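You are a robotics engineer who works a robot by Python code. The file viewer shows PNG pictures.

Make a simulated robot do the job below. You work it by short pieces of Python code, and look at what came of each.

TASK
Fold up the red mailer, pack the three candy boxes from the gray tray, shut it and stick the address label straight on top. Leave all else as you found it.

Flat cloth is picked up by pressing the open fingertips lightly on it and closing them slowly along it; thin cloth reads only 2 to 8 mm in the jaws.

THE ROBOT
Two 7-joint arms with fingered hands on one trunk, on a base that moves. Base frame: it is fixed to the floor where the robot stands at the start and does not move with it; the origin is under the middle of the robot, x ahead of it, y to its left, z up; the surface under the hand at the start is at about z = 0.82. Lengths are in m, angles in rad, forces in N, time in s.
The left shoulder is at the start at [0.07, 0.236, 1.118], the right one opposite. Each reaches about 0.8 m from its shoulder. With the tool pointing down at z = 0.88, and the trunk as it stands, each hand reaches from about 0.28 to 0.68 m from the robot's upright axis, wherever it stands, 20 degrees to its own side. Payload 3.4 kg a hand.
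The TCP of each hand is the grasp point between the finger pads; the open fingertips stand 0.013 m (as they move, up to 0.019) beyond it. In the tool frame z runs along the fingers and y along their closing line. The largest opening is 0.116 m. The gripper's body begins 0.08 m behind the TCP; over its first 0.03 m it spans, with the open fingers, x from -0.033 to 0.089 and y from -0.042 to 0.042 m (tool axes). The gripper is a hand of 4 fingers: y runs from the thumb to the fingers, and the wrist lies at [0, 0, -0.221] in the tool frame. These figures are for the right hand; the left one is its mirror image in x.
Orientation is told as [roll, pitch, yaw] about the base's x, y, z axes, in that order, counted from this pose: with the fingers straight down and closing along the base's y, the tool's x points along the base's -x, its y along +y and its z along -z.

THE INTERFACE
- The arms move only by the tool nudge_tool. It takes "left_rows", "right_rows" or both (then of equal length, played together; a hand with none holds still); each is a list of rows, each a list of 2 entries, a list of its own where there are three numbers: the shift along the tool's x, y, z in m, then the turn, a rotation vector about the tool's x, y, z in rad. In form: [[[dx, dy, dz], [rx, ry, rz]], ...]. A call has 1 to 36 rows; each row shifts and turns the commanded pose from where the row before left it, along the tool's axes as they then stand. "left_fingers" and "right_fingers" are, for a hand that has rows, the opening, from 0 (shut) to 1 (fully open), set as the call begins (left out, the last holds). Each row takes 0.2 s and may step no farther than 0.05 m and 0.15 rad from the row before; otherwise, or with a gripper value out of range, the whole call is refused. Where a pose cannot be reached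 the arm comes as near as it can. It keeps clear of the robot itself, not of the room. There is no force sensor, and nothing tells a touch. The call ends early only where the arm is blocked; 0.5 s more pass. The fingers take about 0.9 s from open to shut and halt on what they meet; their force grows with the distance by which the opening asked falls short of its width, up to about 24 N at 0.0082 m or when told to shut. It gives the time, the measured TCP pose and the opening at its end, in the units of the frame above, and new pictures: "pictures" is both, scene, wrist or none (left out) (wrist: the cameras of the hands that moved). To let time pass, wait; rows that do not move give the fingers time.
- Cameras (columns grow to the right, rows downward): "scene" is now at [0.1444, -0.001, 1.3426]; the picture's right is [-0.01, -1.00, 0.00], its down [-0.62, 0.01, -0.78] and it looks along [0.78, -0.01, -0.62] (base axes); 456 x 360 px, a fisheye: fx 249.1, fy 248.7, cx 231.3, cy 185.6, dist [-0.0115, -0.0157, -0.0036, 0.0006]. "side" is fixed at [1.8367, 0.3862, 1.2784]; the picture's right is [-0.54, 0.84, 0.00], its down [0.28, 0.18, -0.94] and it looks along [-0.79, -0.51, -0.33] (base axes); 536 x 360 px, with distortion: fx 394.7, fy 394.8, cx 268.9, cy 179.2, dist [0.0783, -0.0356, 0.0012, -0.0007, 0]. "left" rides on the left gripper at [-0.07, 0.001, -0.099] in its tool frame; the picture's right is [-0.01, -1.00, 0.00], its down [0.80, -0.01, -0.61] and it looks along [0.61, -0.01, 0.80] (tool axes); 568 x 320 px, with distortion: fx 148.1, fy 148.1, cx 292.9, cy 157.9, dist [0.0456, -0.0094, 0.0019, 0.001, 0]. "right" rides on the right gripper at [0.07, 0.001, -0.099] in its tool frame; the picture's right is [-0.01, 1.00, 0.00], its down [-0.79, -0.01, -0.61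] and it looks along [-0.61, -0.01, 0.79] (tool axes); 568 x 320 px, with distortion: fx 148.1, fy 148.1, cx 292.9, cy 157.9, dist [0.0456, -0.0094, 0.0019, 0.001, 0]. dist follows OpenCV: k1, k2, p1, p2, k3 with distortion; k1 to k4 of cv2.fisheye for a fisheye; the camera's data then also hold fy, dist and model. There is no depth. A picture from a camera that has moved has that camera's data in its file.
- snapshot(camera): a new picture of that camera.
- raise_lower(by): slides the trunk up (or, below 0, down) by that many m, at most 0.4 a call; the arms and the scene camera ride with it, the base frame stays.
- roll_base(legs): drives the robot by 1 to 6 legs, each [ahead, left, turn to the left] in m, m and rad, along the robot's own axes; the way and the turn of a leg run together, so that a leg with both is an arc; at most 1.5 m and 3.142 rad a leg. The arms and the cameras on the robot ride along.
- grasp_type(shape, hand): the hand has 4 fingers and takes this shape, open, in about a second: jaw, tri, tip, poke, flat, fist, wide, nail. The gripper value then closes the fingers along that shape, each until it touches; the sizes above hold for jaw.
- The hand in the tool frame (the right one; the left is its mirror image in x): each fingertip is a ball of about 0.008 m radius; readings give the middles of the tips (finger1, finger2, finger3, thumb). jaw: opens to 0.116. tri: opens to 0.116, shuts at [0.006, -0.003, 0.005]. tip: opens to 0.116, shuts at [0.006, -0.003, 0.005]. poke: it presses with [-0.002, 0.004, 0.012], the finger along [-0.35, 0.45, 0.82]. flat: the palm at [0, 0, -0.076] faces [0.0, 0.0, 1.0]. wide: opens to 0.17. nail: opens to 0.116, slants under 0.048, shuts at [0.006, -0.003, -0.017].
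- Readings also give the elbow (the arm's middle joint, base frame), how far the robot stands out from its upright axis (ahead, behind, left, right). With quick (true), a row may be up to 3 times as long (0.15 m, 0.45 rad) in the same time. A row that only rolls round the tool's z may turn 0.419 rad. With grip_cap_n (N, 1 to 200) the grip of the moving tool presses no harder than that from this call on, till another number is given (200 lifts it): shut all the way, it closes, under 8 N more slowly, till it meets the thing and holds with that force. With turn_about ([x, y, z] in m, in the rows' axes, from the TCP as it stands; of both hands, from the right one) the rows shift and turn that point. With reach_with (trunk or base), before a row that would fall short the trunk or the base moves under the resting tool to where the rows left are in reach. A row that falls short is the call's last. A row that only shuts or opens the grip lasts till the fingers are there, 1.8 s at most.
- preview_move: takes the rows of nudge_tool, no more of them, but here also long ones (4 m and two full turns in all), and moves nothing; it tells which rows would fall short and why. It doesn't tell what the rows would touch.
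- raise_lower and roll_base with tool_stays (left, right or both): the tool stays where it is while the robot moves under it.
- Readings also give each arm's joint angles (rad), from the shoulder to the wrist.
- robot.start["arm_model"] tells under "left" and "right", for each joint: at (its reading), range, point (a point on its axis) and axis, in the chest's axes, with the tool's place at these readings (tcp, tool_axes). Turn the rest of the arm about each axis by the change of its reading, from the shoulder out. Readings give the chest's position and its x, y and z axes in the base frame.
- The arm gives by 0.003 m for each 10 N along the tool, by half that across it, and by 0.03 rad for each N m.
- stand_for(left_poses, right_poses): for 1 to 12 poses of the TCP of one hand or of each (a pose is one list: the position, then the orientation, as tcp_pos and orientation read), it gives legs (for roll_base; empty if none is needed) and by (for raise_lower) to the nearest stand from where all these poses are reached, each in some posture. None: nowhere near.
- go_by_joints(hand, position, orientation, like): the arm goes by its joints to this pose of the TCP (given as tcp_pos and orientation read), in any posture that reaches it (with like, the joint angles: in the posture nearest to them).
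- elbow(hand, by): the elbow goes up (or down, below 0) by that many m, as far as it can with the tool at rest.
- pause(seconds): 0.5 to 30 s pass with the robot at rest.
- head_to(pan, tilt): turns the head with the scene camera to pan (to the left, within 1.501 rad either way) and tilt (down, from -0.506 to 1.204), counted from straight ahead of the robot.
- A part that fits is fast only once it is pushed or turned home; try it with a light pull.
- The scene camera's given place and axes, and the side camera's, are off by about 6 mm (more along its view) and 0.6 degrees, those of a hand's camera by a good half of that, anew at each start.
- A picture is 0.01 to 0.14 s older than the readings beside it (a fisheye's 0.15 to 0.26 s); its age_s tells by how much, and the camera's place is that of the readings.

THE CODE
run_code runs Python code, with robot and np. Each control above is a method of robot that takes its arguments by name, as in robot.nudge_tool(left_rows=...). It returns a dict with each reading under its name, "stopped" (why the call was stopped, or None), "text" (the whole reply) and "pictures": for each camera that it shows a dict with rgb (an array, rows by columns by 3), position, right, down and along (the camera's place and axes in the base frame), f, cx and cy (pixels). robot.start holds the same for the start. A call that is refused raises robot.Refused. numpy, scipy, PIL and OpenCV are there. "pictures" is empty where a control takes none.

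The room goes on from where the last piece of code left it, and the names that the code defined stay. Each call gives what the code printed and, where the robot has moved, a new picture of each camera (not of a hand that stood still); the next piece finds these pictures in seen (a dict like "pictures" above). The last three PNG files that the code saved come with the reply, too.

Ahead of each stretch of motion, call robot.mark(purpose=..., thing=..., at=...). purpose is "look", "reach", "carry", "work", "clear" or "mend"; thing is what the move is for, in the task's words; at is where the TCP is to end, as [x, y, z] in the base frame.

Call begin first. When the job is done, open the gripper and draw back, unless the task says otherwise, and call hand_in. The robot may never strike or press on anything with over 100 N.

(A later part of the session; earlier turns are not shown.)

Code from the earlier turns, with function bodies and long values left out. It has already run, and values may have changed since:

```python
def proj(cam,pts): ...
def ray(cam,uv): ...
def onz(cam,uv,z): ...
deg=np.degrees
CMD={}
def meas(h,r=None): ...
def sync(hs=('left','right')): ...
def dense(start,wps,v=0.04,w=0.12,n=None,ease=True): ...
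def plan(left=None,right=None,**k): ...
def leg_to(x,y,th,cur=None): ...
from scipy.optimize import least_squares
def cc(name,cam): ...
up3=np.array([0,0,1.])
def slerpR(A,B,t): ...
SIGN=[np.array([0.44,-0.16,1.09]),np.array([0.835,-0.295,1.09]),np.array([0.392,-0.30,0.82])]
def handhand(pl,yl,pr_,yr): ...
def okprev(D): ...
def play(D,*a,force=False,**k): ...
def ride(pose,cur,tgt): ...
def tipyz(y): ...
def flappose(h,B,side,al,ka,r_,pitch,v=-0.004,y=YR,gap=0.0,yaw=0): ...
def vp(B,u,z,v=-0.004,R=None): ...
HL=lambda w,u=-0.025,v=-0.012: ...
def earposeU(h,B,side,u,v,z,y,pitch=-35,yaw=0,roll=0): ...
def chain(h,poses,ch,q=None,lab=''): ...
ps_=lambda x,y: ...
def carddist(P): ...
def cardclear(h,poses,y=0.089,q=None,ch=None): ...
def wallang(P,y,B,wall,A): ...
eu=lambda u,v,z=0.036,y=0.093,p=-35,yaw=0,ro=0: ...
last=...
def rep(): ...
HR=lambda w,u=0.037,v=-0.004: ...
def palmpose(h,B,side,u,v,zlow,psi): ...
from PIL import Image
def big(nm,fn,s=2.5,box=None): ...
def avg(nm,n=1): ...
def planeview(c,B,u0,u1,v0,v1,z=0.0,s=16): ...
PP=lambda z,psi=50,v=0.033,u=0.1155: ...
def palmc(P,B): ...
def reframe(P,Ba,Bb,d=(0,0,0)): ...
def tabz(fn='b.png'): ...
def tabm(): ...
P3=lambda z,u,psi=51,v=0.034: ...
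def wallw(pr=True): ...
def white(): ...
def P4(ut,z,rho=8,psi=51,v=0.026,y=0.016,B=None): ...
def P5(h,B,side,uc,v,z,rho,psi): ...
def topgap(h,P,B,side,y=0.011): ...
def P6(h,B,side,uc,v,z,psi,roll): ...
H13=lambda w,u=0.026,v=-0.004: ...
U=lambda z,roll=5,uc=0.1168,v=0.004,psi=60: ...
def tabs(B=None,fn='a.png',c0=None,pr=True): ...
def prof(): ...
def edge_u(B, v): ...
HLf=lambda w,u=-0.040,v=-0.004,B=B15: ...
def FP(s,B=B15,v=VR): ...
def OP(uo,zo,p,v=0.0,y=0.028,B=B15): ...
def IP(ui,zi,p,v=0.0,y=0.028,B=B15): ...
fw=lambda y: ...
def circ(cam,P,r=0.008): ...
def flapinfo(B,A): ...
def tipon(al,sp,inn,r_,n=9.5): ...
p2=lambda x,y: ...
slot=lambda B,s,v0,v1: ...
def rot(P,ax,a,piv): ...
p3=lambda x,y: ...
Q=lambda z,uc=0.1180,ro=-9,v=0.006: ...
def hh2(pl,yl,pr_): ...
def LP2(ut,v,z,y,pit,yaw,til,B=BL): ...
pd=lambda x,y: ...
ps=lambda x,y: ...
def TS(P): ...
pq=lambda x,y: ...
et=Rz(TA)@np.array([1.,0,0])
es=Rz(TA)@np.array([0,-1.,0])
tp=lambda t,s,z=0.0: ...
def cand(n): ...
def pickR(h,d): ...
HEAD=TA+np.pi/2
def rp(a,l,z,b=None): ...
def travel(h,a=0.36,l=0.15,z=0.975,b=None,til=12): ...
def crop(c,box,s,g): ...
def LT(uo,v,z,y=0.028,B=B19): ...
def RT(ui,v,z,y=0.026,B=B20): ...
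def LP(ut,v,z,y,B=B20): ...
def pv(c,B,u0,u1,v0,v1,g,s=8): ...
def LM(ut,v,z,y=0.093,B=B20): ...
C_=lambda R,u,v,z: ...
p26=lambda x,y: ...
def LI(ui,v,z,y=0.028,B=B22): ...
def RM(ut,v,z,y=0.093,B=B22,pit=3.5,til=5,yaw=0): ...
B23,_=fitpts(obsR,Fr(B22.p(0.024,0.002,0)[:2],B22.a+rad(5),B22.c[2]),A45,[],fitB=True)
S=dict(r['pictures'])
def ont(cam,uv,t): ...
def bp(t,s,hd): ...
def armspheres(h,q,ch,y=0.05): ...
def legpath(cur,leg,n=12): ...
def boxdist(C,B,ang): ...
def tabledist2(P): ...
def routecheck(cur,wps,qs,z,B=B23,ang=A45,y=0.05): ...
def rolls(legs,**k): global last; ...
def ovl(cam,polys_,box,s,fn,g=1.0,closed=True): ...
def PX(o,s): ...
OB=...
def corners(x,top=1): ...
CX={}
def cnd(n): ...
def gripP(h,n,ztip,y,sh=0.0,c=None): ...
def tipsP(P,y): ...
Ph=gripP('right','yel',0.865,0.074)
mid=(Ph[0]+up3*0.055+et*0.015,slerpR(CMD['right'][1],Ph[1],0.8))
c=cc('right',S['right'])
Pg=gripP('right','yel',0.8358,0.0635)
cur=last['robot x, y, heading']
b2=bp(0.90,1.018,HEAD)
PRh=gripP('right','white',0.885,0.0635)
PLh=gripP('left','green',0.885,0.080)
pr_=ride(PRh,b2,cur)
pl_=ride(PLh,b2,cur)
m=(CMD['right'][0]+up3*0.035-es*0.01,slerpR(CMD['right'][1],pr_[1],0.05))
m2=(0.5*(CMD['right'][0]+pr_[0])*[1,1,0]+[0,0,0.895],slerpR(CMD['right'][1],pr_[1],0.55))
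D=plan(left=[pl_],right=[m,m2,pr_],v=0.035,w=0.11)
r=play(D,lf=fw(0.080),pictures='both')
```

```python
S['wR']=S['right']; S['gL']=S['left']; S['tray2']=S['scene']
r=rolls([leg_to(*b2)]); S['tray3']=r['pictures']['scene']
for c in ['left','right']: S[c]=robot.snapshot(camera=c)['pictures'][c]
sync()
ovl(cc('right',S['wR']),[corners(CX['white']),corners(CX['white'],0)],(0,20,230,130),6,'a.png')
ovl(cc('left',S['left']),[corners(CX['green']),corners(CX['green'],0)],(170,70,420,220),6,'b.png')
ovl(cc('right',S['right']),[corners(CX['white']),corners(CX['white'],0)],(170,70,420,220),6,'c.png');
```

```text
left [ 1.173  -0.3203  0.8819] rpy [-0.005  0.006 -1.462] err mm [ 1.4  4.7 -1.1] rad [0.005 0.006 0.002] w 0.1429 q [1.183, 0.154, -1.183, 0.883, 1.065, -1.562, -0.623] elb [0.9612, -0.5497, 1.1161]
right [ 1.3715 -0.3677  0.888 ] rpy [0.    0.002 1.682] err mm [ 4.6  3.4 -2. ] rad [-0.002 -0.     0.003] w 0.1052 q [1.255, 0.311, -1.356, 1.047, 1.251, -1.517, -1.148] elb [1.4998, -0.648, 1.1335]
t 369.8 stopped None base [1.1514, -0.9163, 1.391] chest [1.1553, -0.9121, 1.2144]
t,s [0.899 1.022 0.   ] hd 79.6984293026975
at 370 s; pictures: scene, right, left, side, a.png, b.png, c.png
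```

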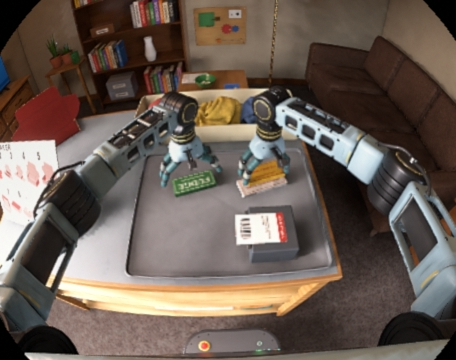

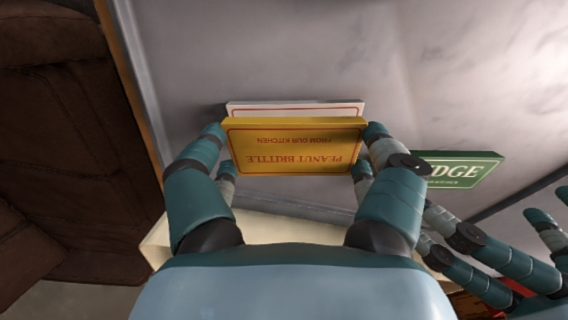

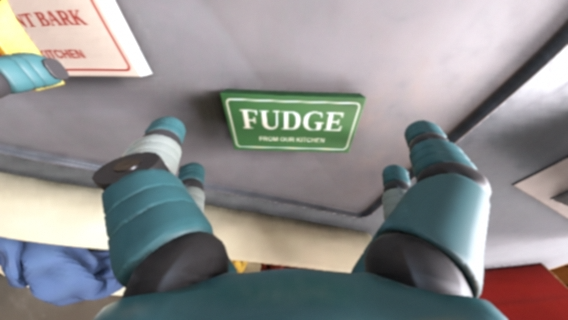

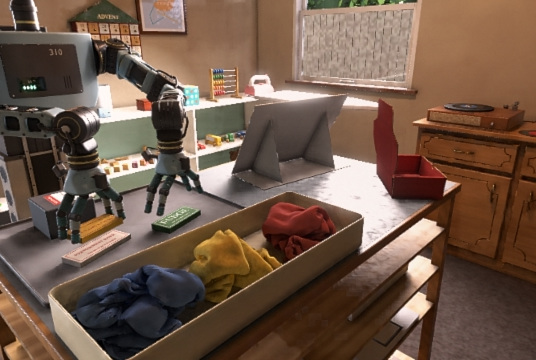

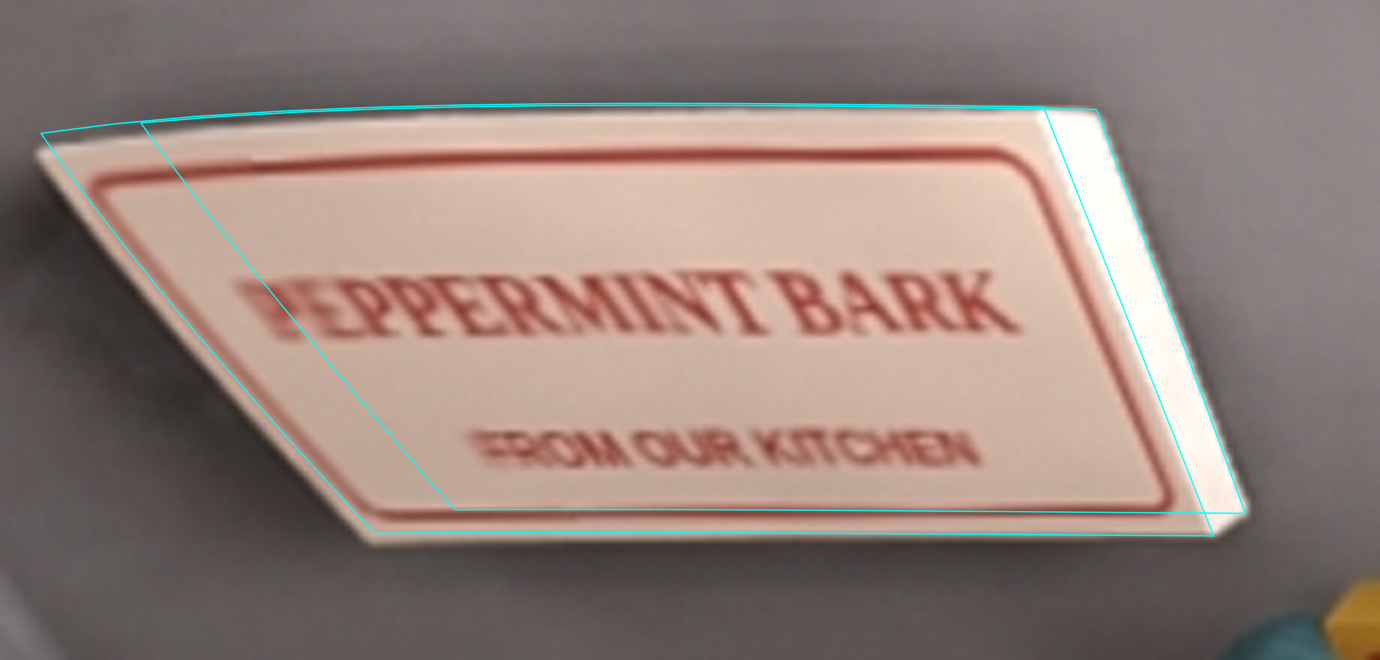

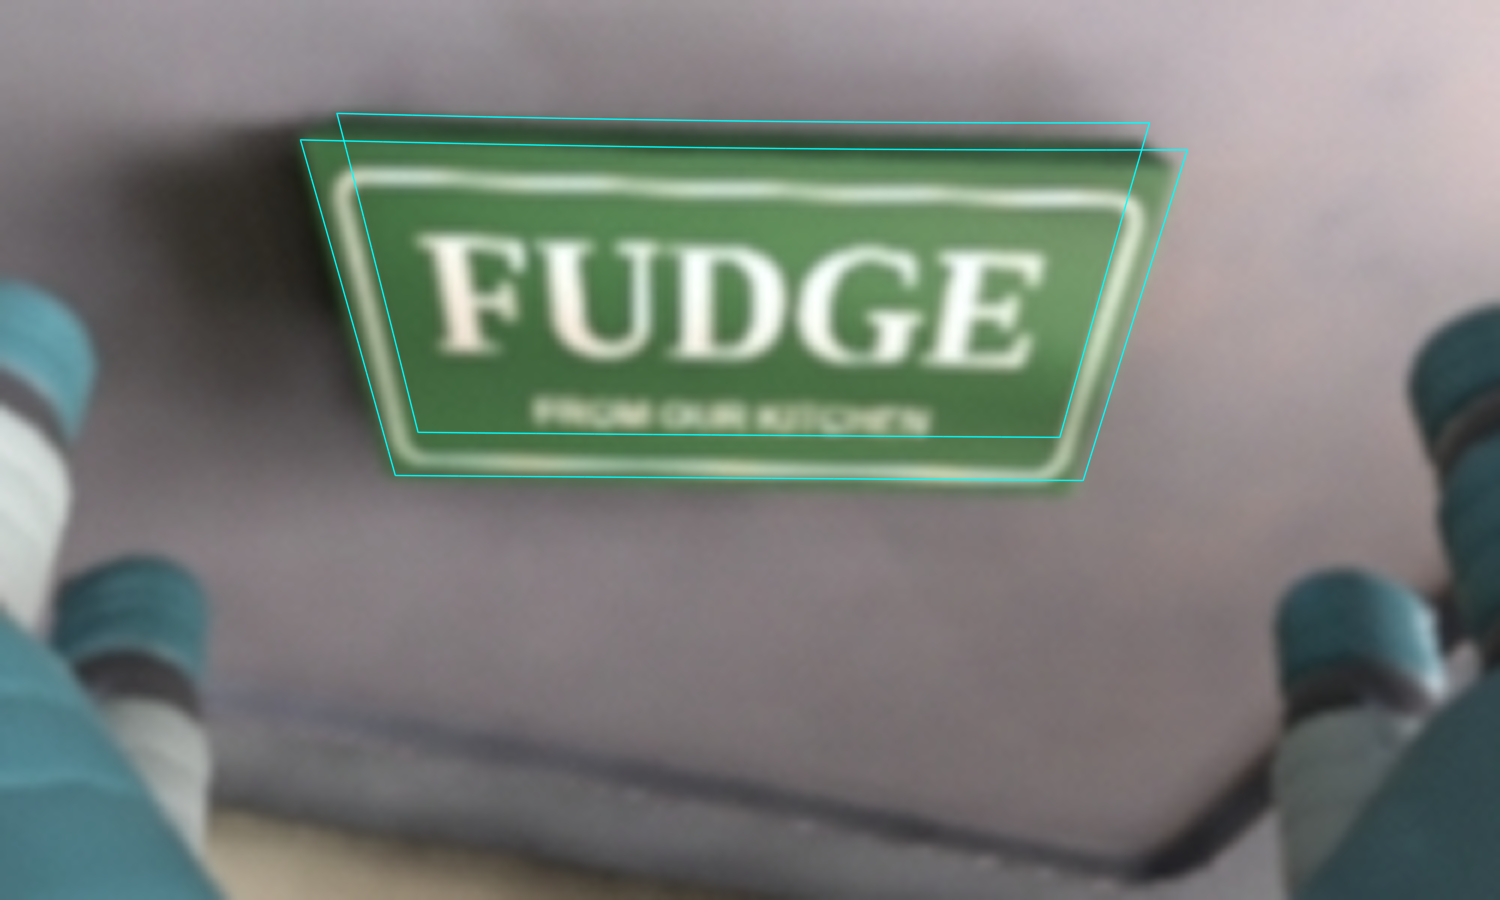

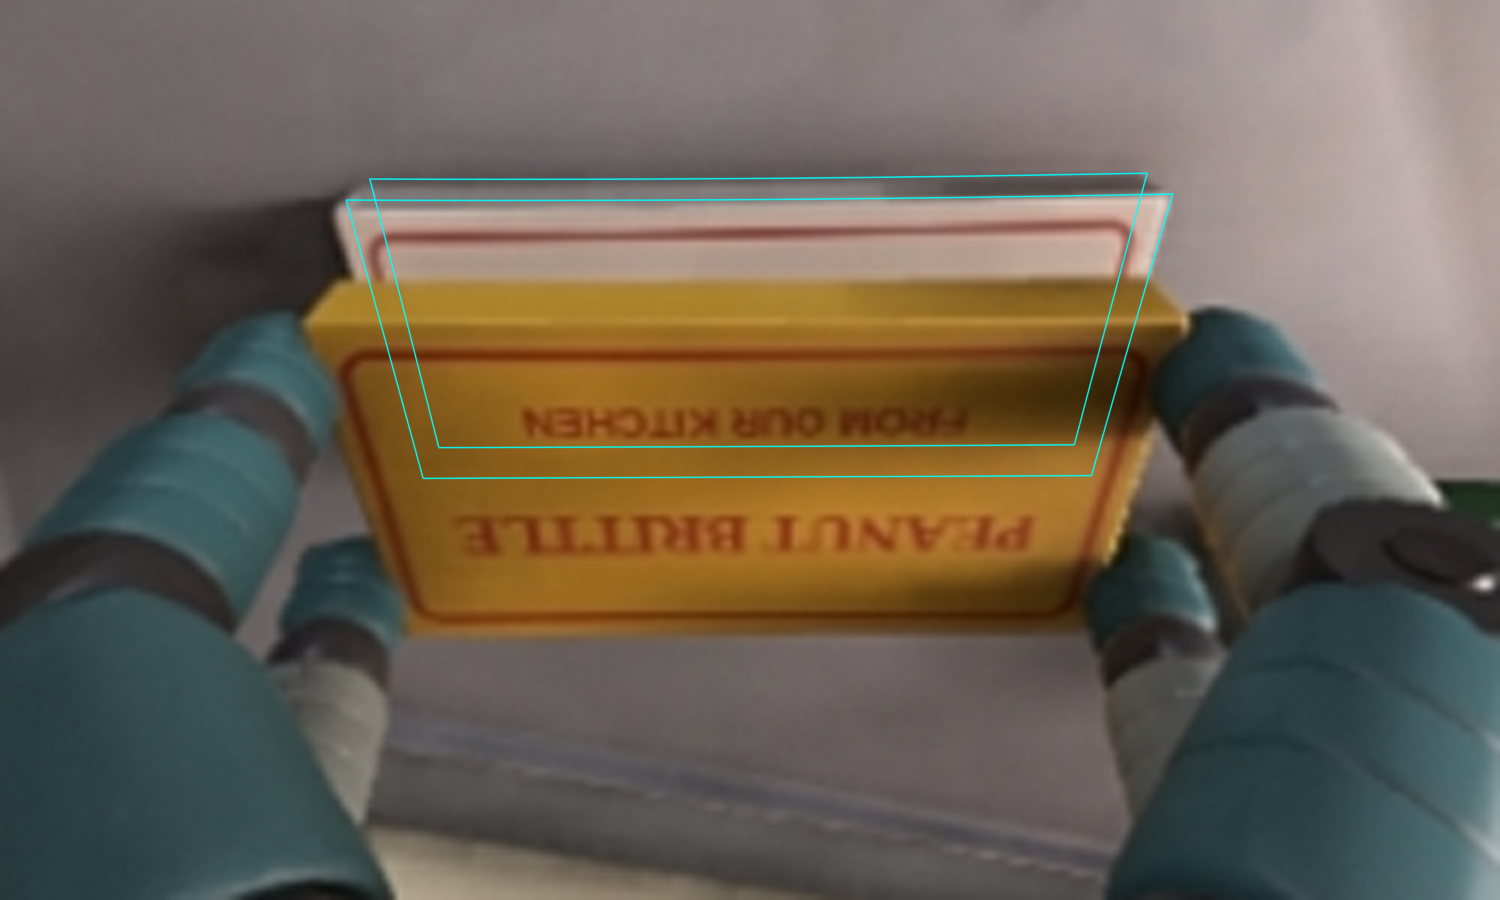

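```python
pa=PX((0,20),6); pb=PX((170,70),6)
cw=cc('right',S['wR']); cg=cc('left',S['left']); cw2=cc('right',S['right'])
OB2={'white':[(cw,pa(*p),1) for p in [(33,152),(1040,110),(1212,539),(368,545)]]+[(cw,pa(*p),0) for p in [(1096,110),(1250,513)]]+[(cw2,pb(*p),1) for p in [(333,206),(1172,196)]]+[(cw2,pb(*p),0) for p in [(362,184),(1148,180)]],
 'green':[(cg,pb(*p),1) for p in [(298,145),(1175,165),(1075,497),(393,482)]]+[(cg,pb(*p),0) for p in [(330,120),(1140,135)]]+OB['green']}
for n,ob in OB2.items():
    x0=CX[n].copy(); x0[6]=0.825
    idx=[np.argmin(np.linalg.norm(proj(cm,corners(x0,t))-np.array(px),axis=1)) for cm,px,t in ob]
    f=lambda x:np.r_[np.concatenate([proj(cm,corners(x,t)[i])-np.array(px) for (cm,px,t),i in zip(ob,idx)]),(x[6]-0.825)*3000]
    s=least_squares(f,x0,x_scale=0.01); CX[n]=s.x; print(n,s.x.round(4),deg(s.x[2]).round(1),'rms',np.sqrt((s.fun**2).mean()).round(2),'d',((s.x-x0)*1000).round(1))
PR1=gripP('right','white',0.85,0.0635); PR1=(np.r_[PR1[0][:2],CX['white'][5]+0.0165],PR1[1])
PL1=gripP('left','green',0.8358,0.0685)
print(handhand(PL1,0.08,PR1,0.063),handhand(PL1,0.069,(PR1[0]-up3*0.02,PR1[1]),0.088))
robot.mark(purpose='reach',thing='green candy box',at=PL1[0].tolist())
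D={'left':dense(CMD['left'],[PL1],n=4),'right':dense(CMD['right'],[PR1],n=4)}
r=play(D,pictures='wrist'); S.update(r['pictures'])
Image.fromarray(crop(S['right'],(150,70,440,220),5,1.1)).save('a.png'); Image.fromarray(crop(S['left'],(130,70,460,220),4.5,1.0)).save('b.png')
```

```text
white [ 1.3692 -0.3655 -3.0222  0.1391  0.0561  0.8401  0.8253] -173.2 rms 0.68 d [1.2 1.2 9.1 2.1 0.2 0.3 0.3]
green [ 1.1733 -0.3176 -3.0408  0.1272  0.059   0.8404  0.8251] -174.2 rms 0.57 d [ 0.6  3.3 -7.4  2.2  2.  -2.6  0.1]
(0.041, 'tipc+', 'tipb+') (0.03, 'distc+', 'tipb+')
left [ 1.1722 -0.3175  0.8389] rpy [ 2.00e-03 -1.00e-03 -1.47e+00] err mm [-1.1  0.1 -0.7] rad [-0.001 -0.002  0.   ] w 0.1429 q [1.14, 0.093, -1.192, 0.735, 1.044, -1.459, -0.702] elb [0.9802, -0.5545, 1.1064]
right [ 1.3684 -0.3659  0.8562] rpy [-0.003 -0.004  1.691] err mm [-0.8 -0.4 -0.4] rad [ 0.004 -0.003  0.001] w 0.1054 q [1.211, 0.272, -1.37, 0.972, 1.223, -1.452, -1.185] elb [1.4894, -0.6481, 1.1231]
t 371.1 stopped None base [1.1514, -0.9163, 1.391] chest [1.153, -0.9111, 1.2141]
at 371 s; pictures: scene, right, left, side, a.png, b.png
```

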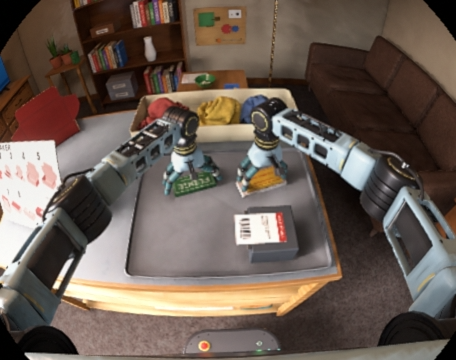

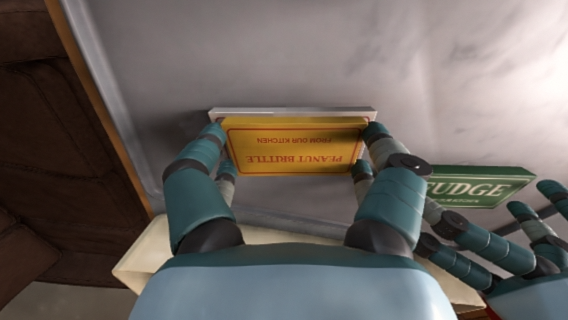

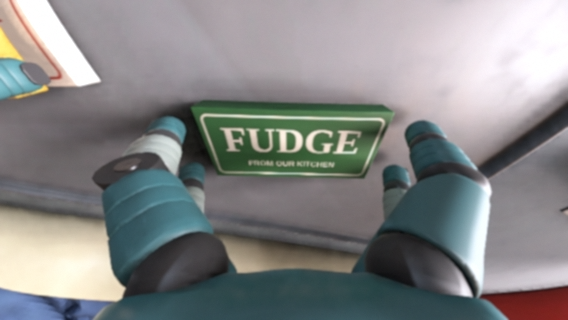

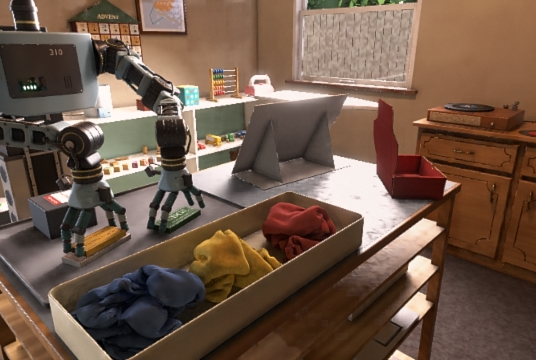

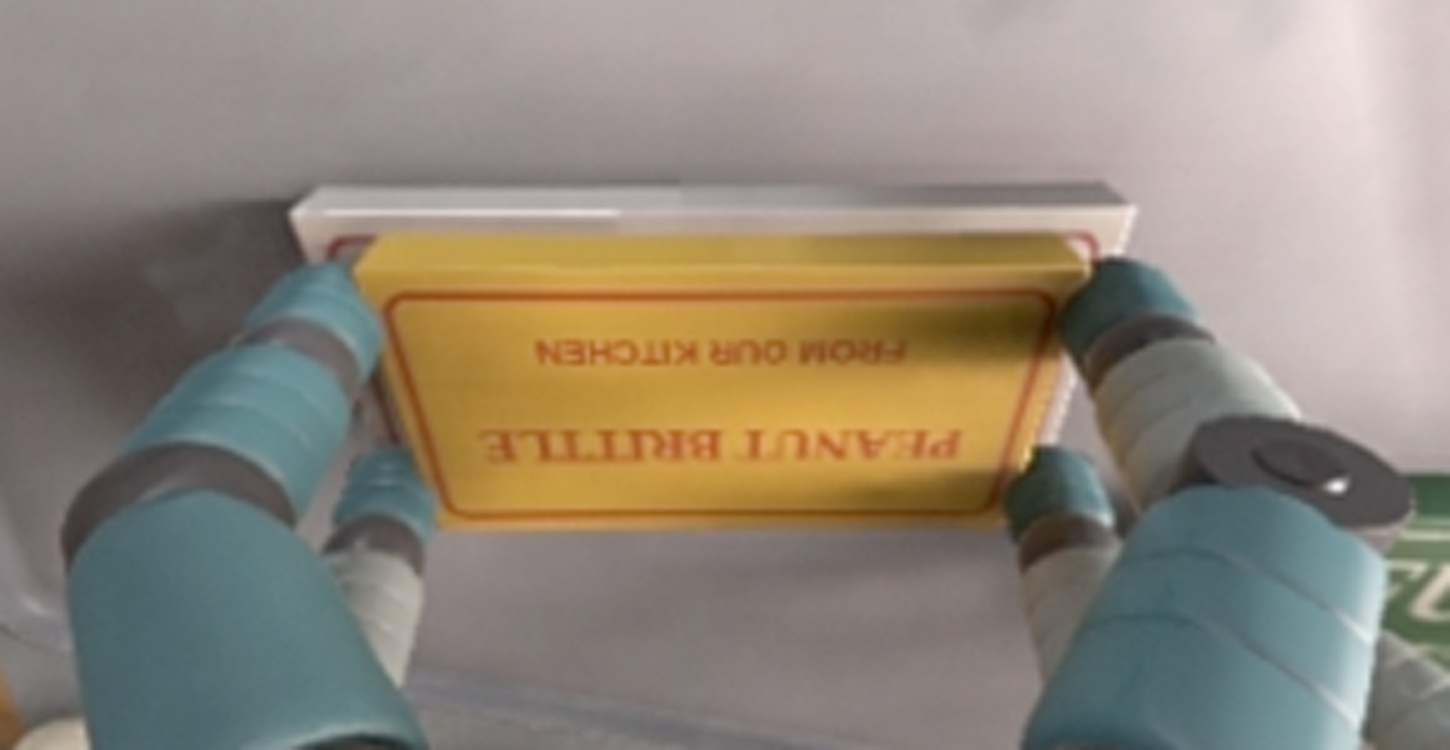

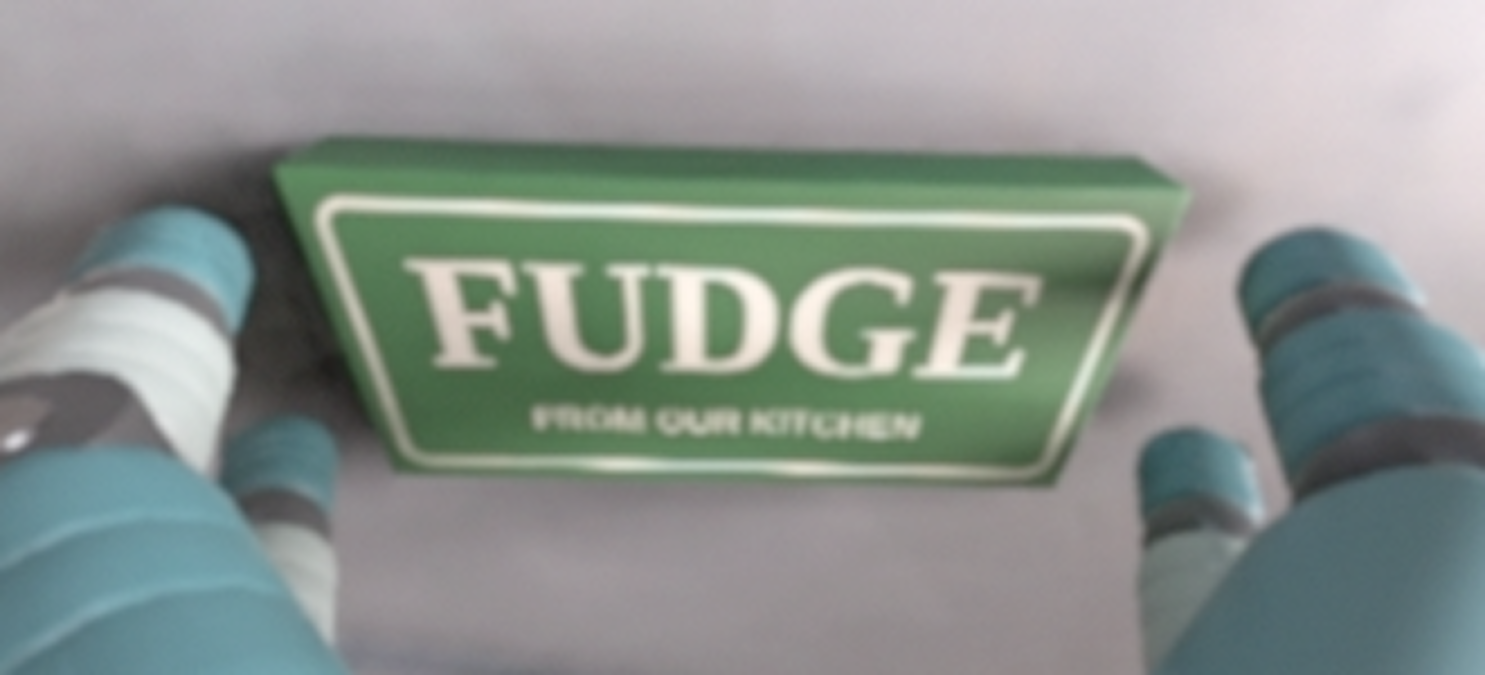

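```python
eL=np.cross(up3,cnd('green')[1]); eL*=np.sign(eL@es)
PL2=(PL1[0]+eL*0.0033,PL1[1])
PR2=gripP('right','white',0.8348,0.0755,sh=-0.0005); print(PR2[0])
robot.mark(purpose='reach',thing='white candy box',at=PR2[0].tolist())
D={'left':dense(CMD['left'],[PL2],n=2)+[PL2]*3,'right':[PR1,PR1]+dense(PR1,[PR2],n=3)}
r=play(D,rf=fw(0.088),pictures='wrist'); print(r['right_fingertips']); S.update(r['pictures'])
Image.fromarray(crop(S['right'],(130,70,460,220),4.5,1.1)).save('a.png')
```

```text
[ 1.36916952 -0.36497407  0.83505   ]
left [ 1.1727 -0.3222  0.8384] rpy [ 2.00e-03 -1.00e-03 -1.47e+00] err mm [-0.9 -1.3 -1.1] rad [-0.001 -0.002  0.   ] w 0.1429 q [1.133, 0.106, -1.192, 0.768, 1.04, -1.466, -0.684] elb [0.9759, -0.5544, 1.1019]
right [ 1.369  -0.3658  0.8356] rpy [-1.000e-03 -2.000e-03  1.691e+00] err mm [-0.2 -0.8  0.6] rad [ 0.002 -0.001  0.001] w 0.1611 q [1.18, 0.243, -1.375, 0.909, 1.21, -1.41, -1.213] elb [1.4788, -0.6471, 1.1104]
t 372.6 stopped None base [1.1514, -0.9163, 1.391] chest [1.1529, -0.9111, 1.2141]
[[0.019, 0.0892, -0.0091], [-0.0189, 0.0874, -0.0092], [-0.0188, -0.0888, -0.0092], [0.0186, -0.089, -0.0097]]
at 373 s; pictures: scene, right, left, side, a.png
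```

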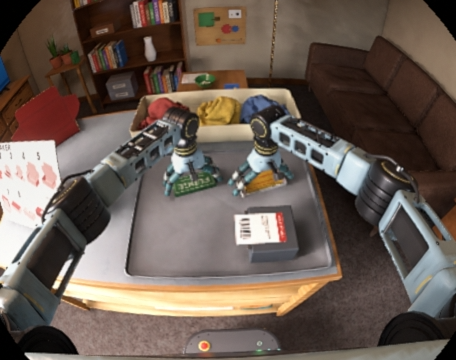

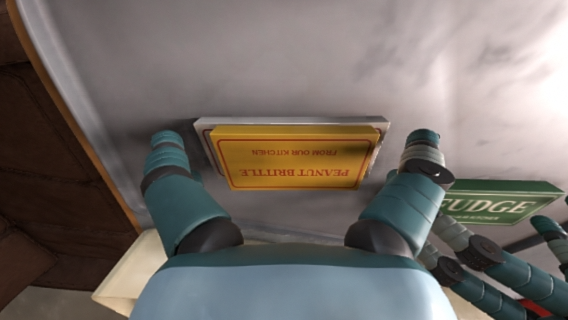

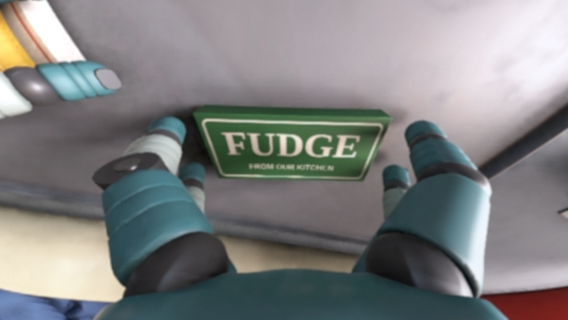

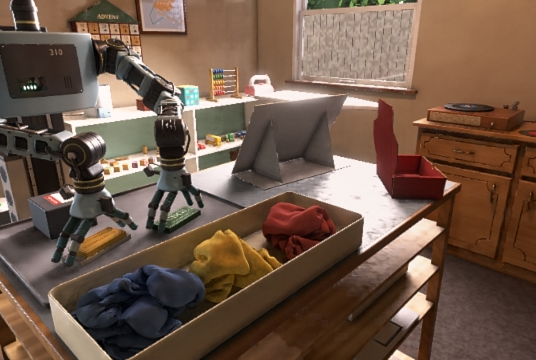

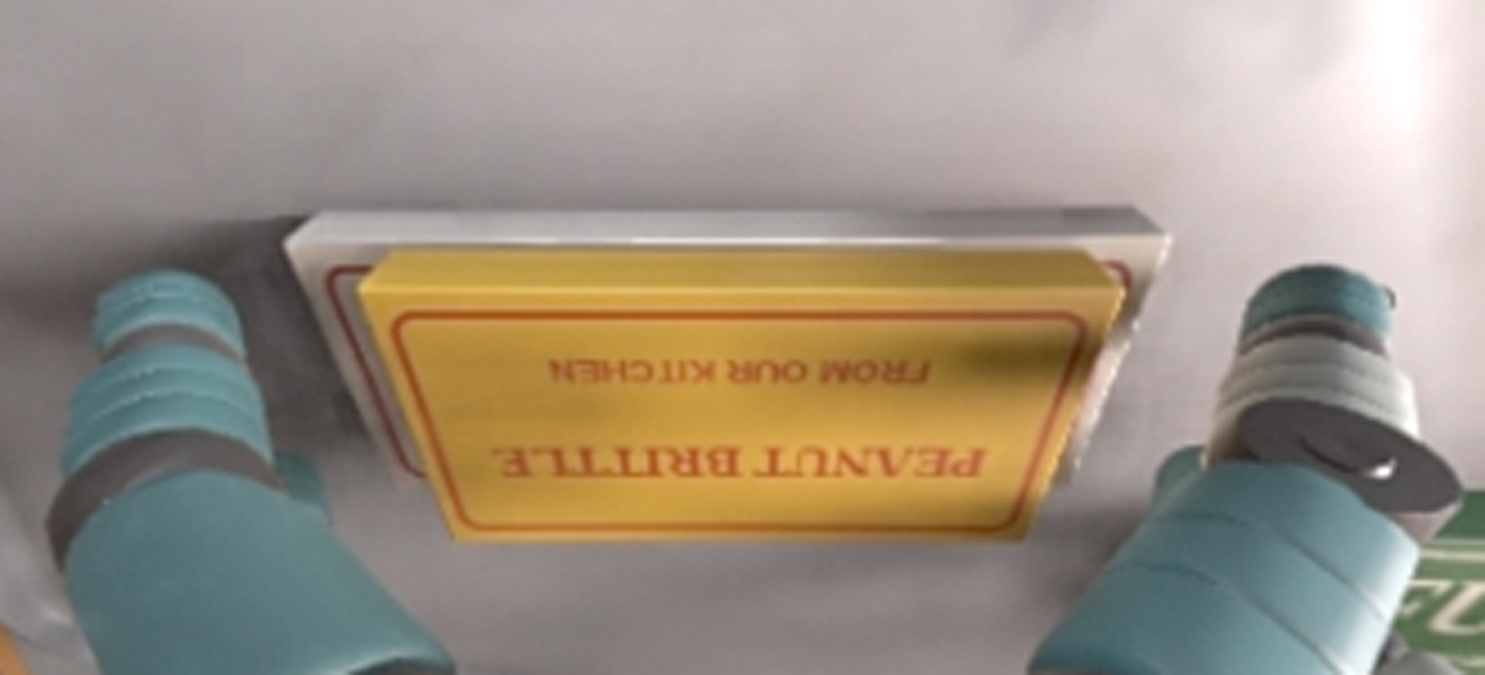

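```python
PR3=(PR2[0]-up3*0.0018,PR2[1]); PL3=(PL2[0]-up3*0.0005,PL2[1])
r=play({'left':[PL3]*5,'right':[PR3]*5},lf=0.0,rf=0.0,grip_cap_n=12); print(r['right_fingertips'],r['left_fingertips'])
robot.mark(purpose='carry',thing='candy boxes',at=B23.p(0,0,0.012).tolist())
D={h:dense(CMD[h],[(CMD[h][0]+up3*0.03,CMD[h][1])],n=3) for h in ('left','right')}
r=play(D,pictures='wrist'); S.update(r['pictures']); print(r['right_fingertips'],r['left_fingertips'])
Image.fromarray(crop(S['right'],(130,70,460,220),4.5,1.1)).save('a.png'); Image.fromarray(crop(S['left'],(130,70,460,220),4.5,1.0)).save('b.png')
S['side']=robot.snapshot(camera='side')['pictures']['side']; big('side','c.png',8,(40,170,220,290))
```

```text
left [ 1.1726 -0.3206  0.8394] rpy [ 2.00e-03  1.00e-03 -1.47e+00] err mm [-1.   0.3  0.3] rad [ 0.001 -0.002  0.   ] w 0.1226 q [1.134, 0.105, -1.192, 0.766, 1.042, -1.466, -0.686] elb [0.976, -0.5573, 1.1054]
right [ 1.3691 -0.3655  0.8359] rpy [-0.003 -0.004  1.691] err mm [-0.1 -0.5  2.7] rad [ 0.004 -0.003  0.001] w 0.1386 q [1.18, 0.237, -1.375, 0.901, 1.208, -1.408, -1.216] elb [1.4814, -0.6457, 1.1128]
t 374.1 stopped None base [1.1514, -0.9163, 1.391] chest [1.1534, -0.912, 1.2148]
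[[0.019, 0.075, -0.0009], [-0.0187, 0.0746, -0.0009], [-0.0185, -0.0774, -0.0031], [0.0195, -0.0766, -0.0021]] [[-0.0191, 0.0698, 0.0019], [0.0189, 0.0703, 0.0018], [0.0194, -0.0679, 0.0044], [-0.018, -0.0681, 0.004]]
left [ 1.1706 -0.3216  0.8694] rpy [ 2.00e-03 -1.00e-03 -1.47e+00] err mm [-3.  -0.7  0.3] rad [-0.001 -0.002  0.   ] w 0.1225 q [1.161, 0.145, -1.169, 0.86, 1.051, -1.539, -0.649] elb [0.9662, -0.5517, 1.1093]
right [ 1.3688 -0.3652  0.8641] rpy [-0.003 -0.002  1.691] err mm [-0.4 -0.2  0.9] rad [ 0.002 -0.003  0.001] w 0.1386 q [1.215, 0.276, -1.353, 0.983, 1.216, -1.471, -1.183] elb [1.4891, -0.6464, 1.121]
t 375.5 stopped None base [1.1514, -0.9163, 1.391] chest [1.1526, -0.9112, 1.215]
[[0.019, 0.075, -0.0009], [-0.0187, 0.0746, -0.0009], [-0.0193, -0.0759, -0.0022], [0.0192, -0.0765, -0.002]] [[-0.0191, 0.0698, 0.0019], [0.0189, 0.0703, 0.0018], [0.0194, -0.0679, 0.0044], [-0.018, -0.0681, 0.004]]
at 376 s; pictures: scene, right, left, side, a.png, b.png, c.png
```

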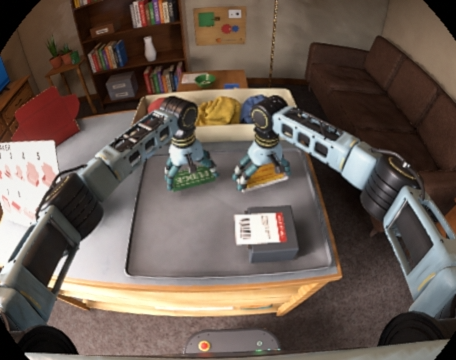

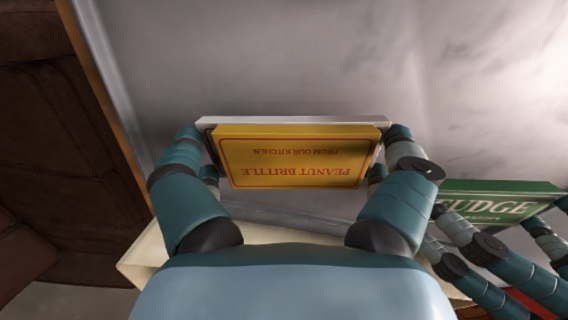

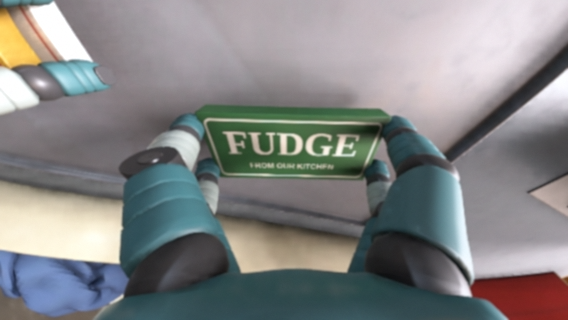

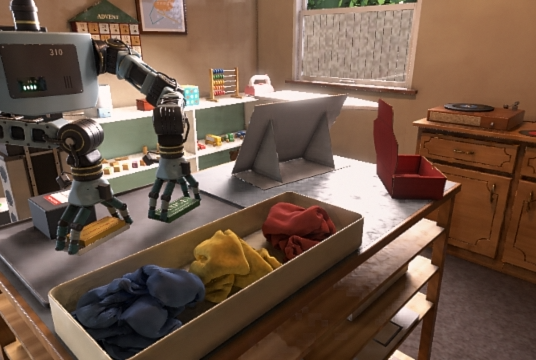

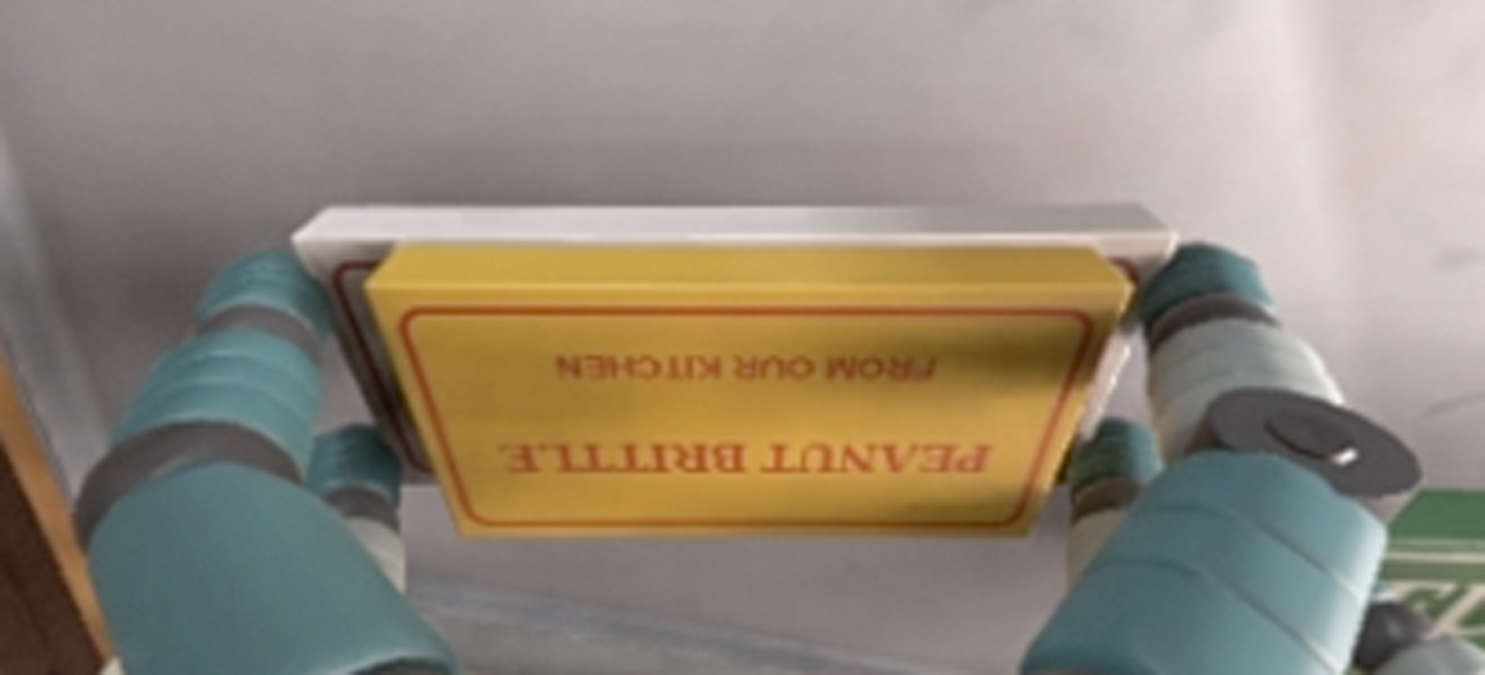

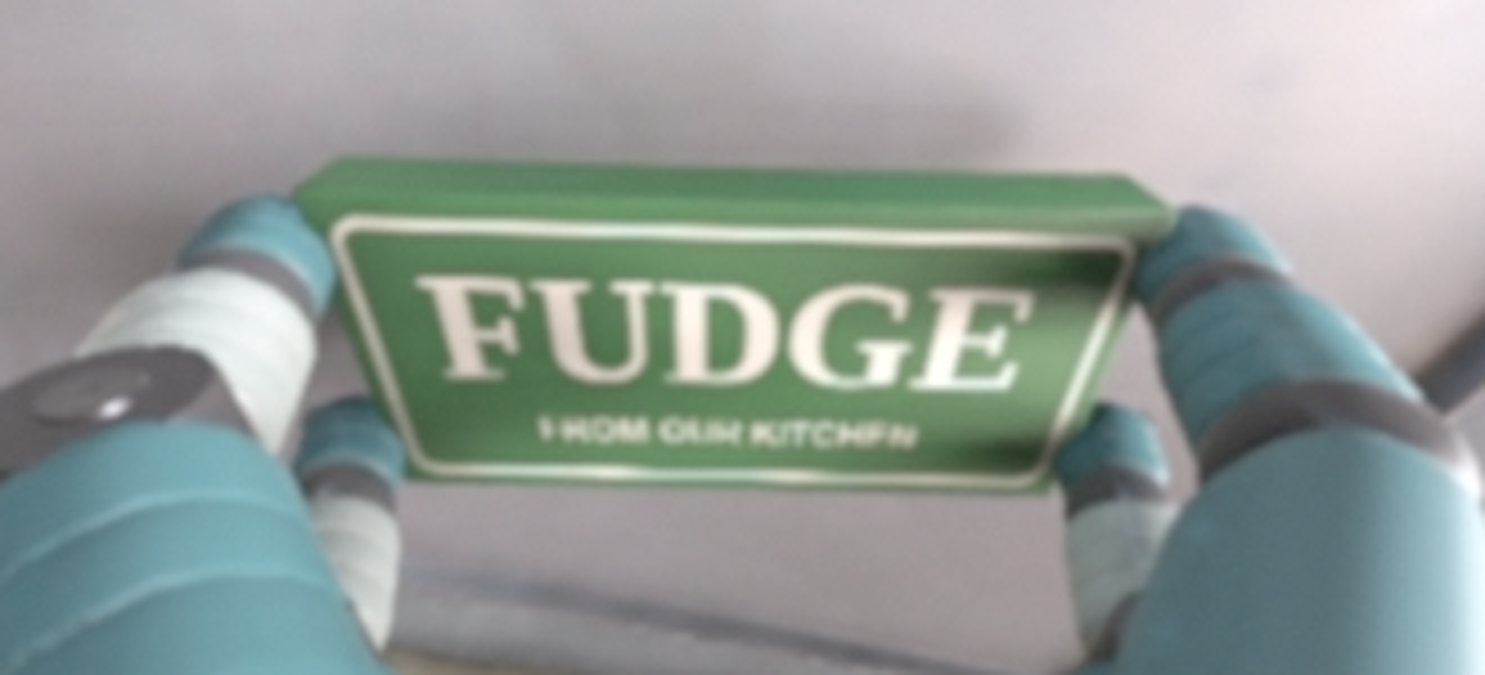

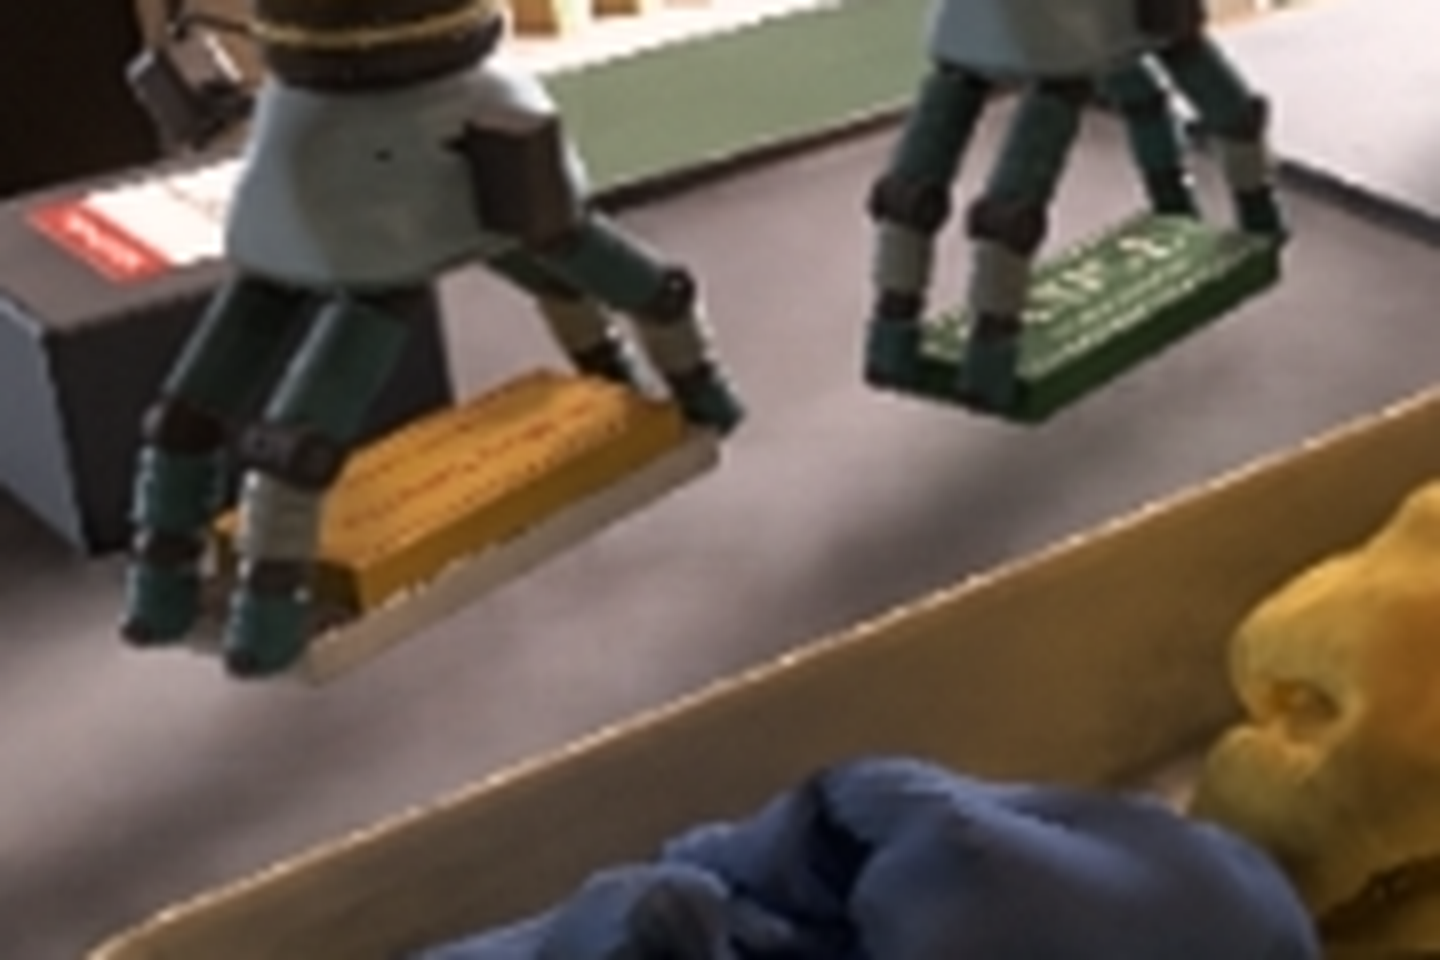

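```python
def edgeprof(im,x0=250,x1=335,y0=105,y1=135):
    g=im[y0:y1,x0:x1].astype(float).mean(1); return g
a0=S['right']
r=robot.pause(seconds=3); a1=robot.snapshot(camera='right')['pictures']['right']; print(r['right_fingertips'],r['right_gripper_width'])
np.set_printoptions(linewidth=200)
for a in (a0,a1): print(edgeprof(a['rgb'])[6:26,2].round(0))
c=cc('right',a1); p45=PX((130,70),4.5); p,R=meas('right',r)
for nm,(A_,B_) in {'top':((292,240),(1175,234)),'bot':((327,208),(1143,203))}.items():
    da=R.T@ray(c,p45(*A_))[0]; db=R.T@ray(c,p45(*B_))[0]; o=R.T@(c['position']-p)
    for L in (0.138,0.140):
        k=L/abs(da[1]/da[2]-db[1]/db[2]); print(nm,L,(o+da/da[2]*k).round(4),(o+db/db[2]*k).round(4))
```

```text
[[0.019, 0.075, -0.0009], [-0.0187, 0.0746, -0.0009], [-0.0193, -0.0759, -0.0022], [0.0192, -0.0765, -0.002]] 0.1386
[ 90.  88.  86.  83.  92. 151. 158. 156. 154. 154. 156. 171. 140.  97.  62.  47.  42.  41.  42.  41.]
[ 83.  81.  79.  75.  85. 141. 146. 144. 142. 142. 145. 159. 129.  89.  57.  43.  39.  38.  39.  39.]
top 0.138 [ 0.0274 -0.0689 -0.0034] [ 0.0274  0.0691 -0.0034]
top 0.14 [ 0.0267 -0.0699 -0.0019] [ 0.0267  0.0701 -0.0019]
bot 0.138 [ 0.0281 -0.0686  0.0079] [0.0279 0.0694 0.0079]
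bot 0.14 [ 0.0274 -0.0696  0.0095] [0.0273 0.0704 0.0095]
at 379 s; pictures: scene, side
```

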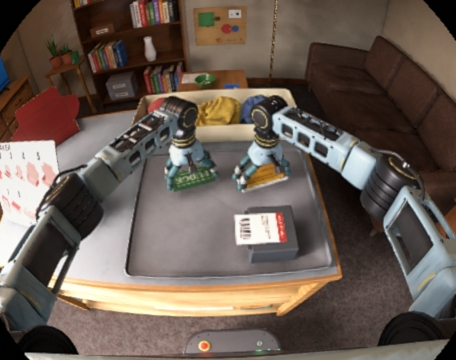

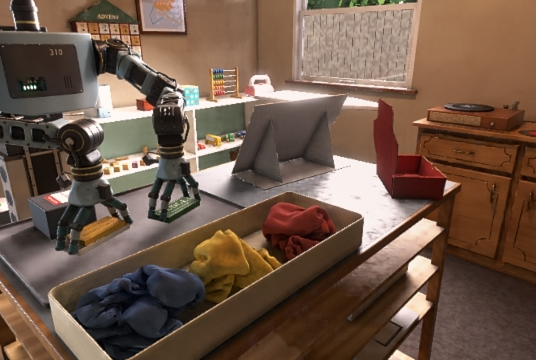

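```python
c=cc('scene',S['afterfold'])
for z in (0,0.1): print(z,TS(onz(c,[(122/3,968/3),(60/3,935/3),(88/3,940/3),(345/3,750/3),(550/3,860/3),(635/3,948/3)],z)).tolist())
for z in (0.35,0.4,0.45): print(z,TS(onz(c,[(35/3,850/3),(320/3,690/3),(100/3,795/3),(25/3,790/3)],z)).tolist())
print([k for k in S]); 
Image.fromarray(crop(S['afterfold'],(0,200,200,360),7,1.2)).save('a.png'); Image.fromarray(crop(S['seatScene'],(0,150,200,360),5,1.2)).save('b.png')
print(B23.inv(np.array(SIGN)).round(3), B23.inv(np.array([tp(0,0,0.82),tp(0,0.3,0.82),tp(0.3,0,0.82)])).round(3))
```

```text
0 [[0.617, -1.014, 0.0], [0.794, -1.189, 0.0], [0.732, -1.091, 0.0], [0.724, -0.205, 0.0], [0.246, 0.01, 0.0], [0.008, 0.019, 0.0]]
0.1 [[0.559, -0.943, 0.1], [0.724, -1.106, 0.1], [0.666, -1.014, 0.1], [0.659, -0.192, 0.1], [0.214, 0.008, 0.1], [-0.007, 0.017, 0.1]]
0.35 [[0.744, -0.893, 0.35], [0.626, -0.14, 0.35], [0.744, -0.663, 0.35], [0.889, -0.877, 0.35]]
0.4 [[0.7, -0.851, 0.4], [0.587, -0.134, 0.4], [0.699, -0.632, 0.4], [0.838, -0.836, 0.4]]
0.45 [[0.655, -0.81, 0.45], [0.549, -0.128, 0.45], [0.655, -0.601, 0.45], [0.787, -0.796, 0.45]]
['right', 'left', 'scene', 'side', 'seatR', 'seatScene', 'afterfold', 'drive1', 'tray1', 'tray1side', 'tray1left', 'tray1right', 'wR', 'gL', 'tray2', 'tray3']
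[[ 0.243  0.172  0.267]
 [-0.038  0.481  0.267]
 [ 0.353  0.272 -0.004]] [[ 0.039 -0.182 -0.004]
 [ 0.228  0.051 -0.004]
 [-0.194  0.007 -0.004]]
at 379 s; pictures: a.png, b.png
```

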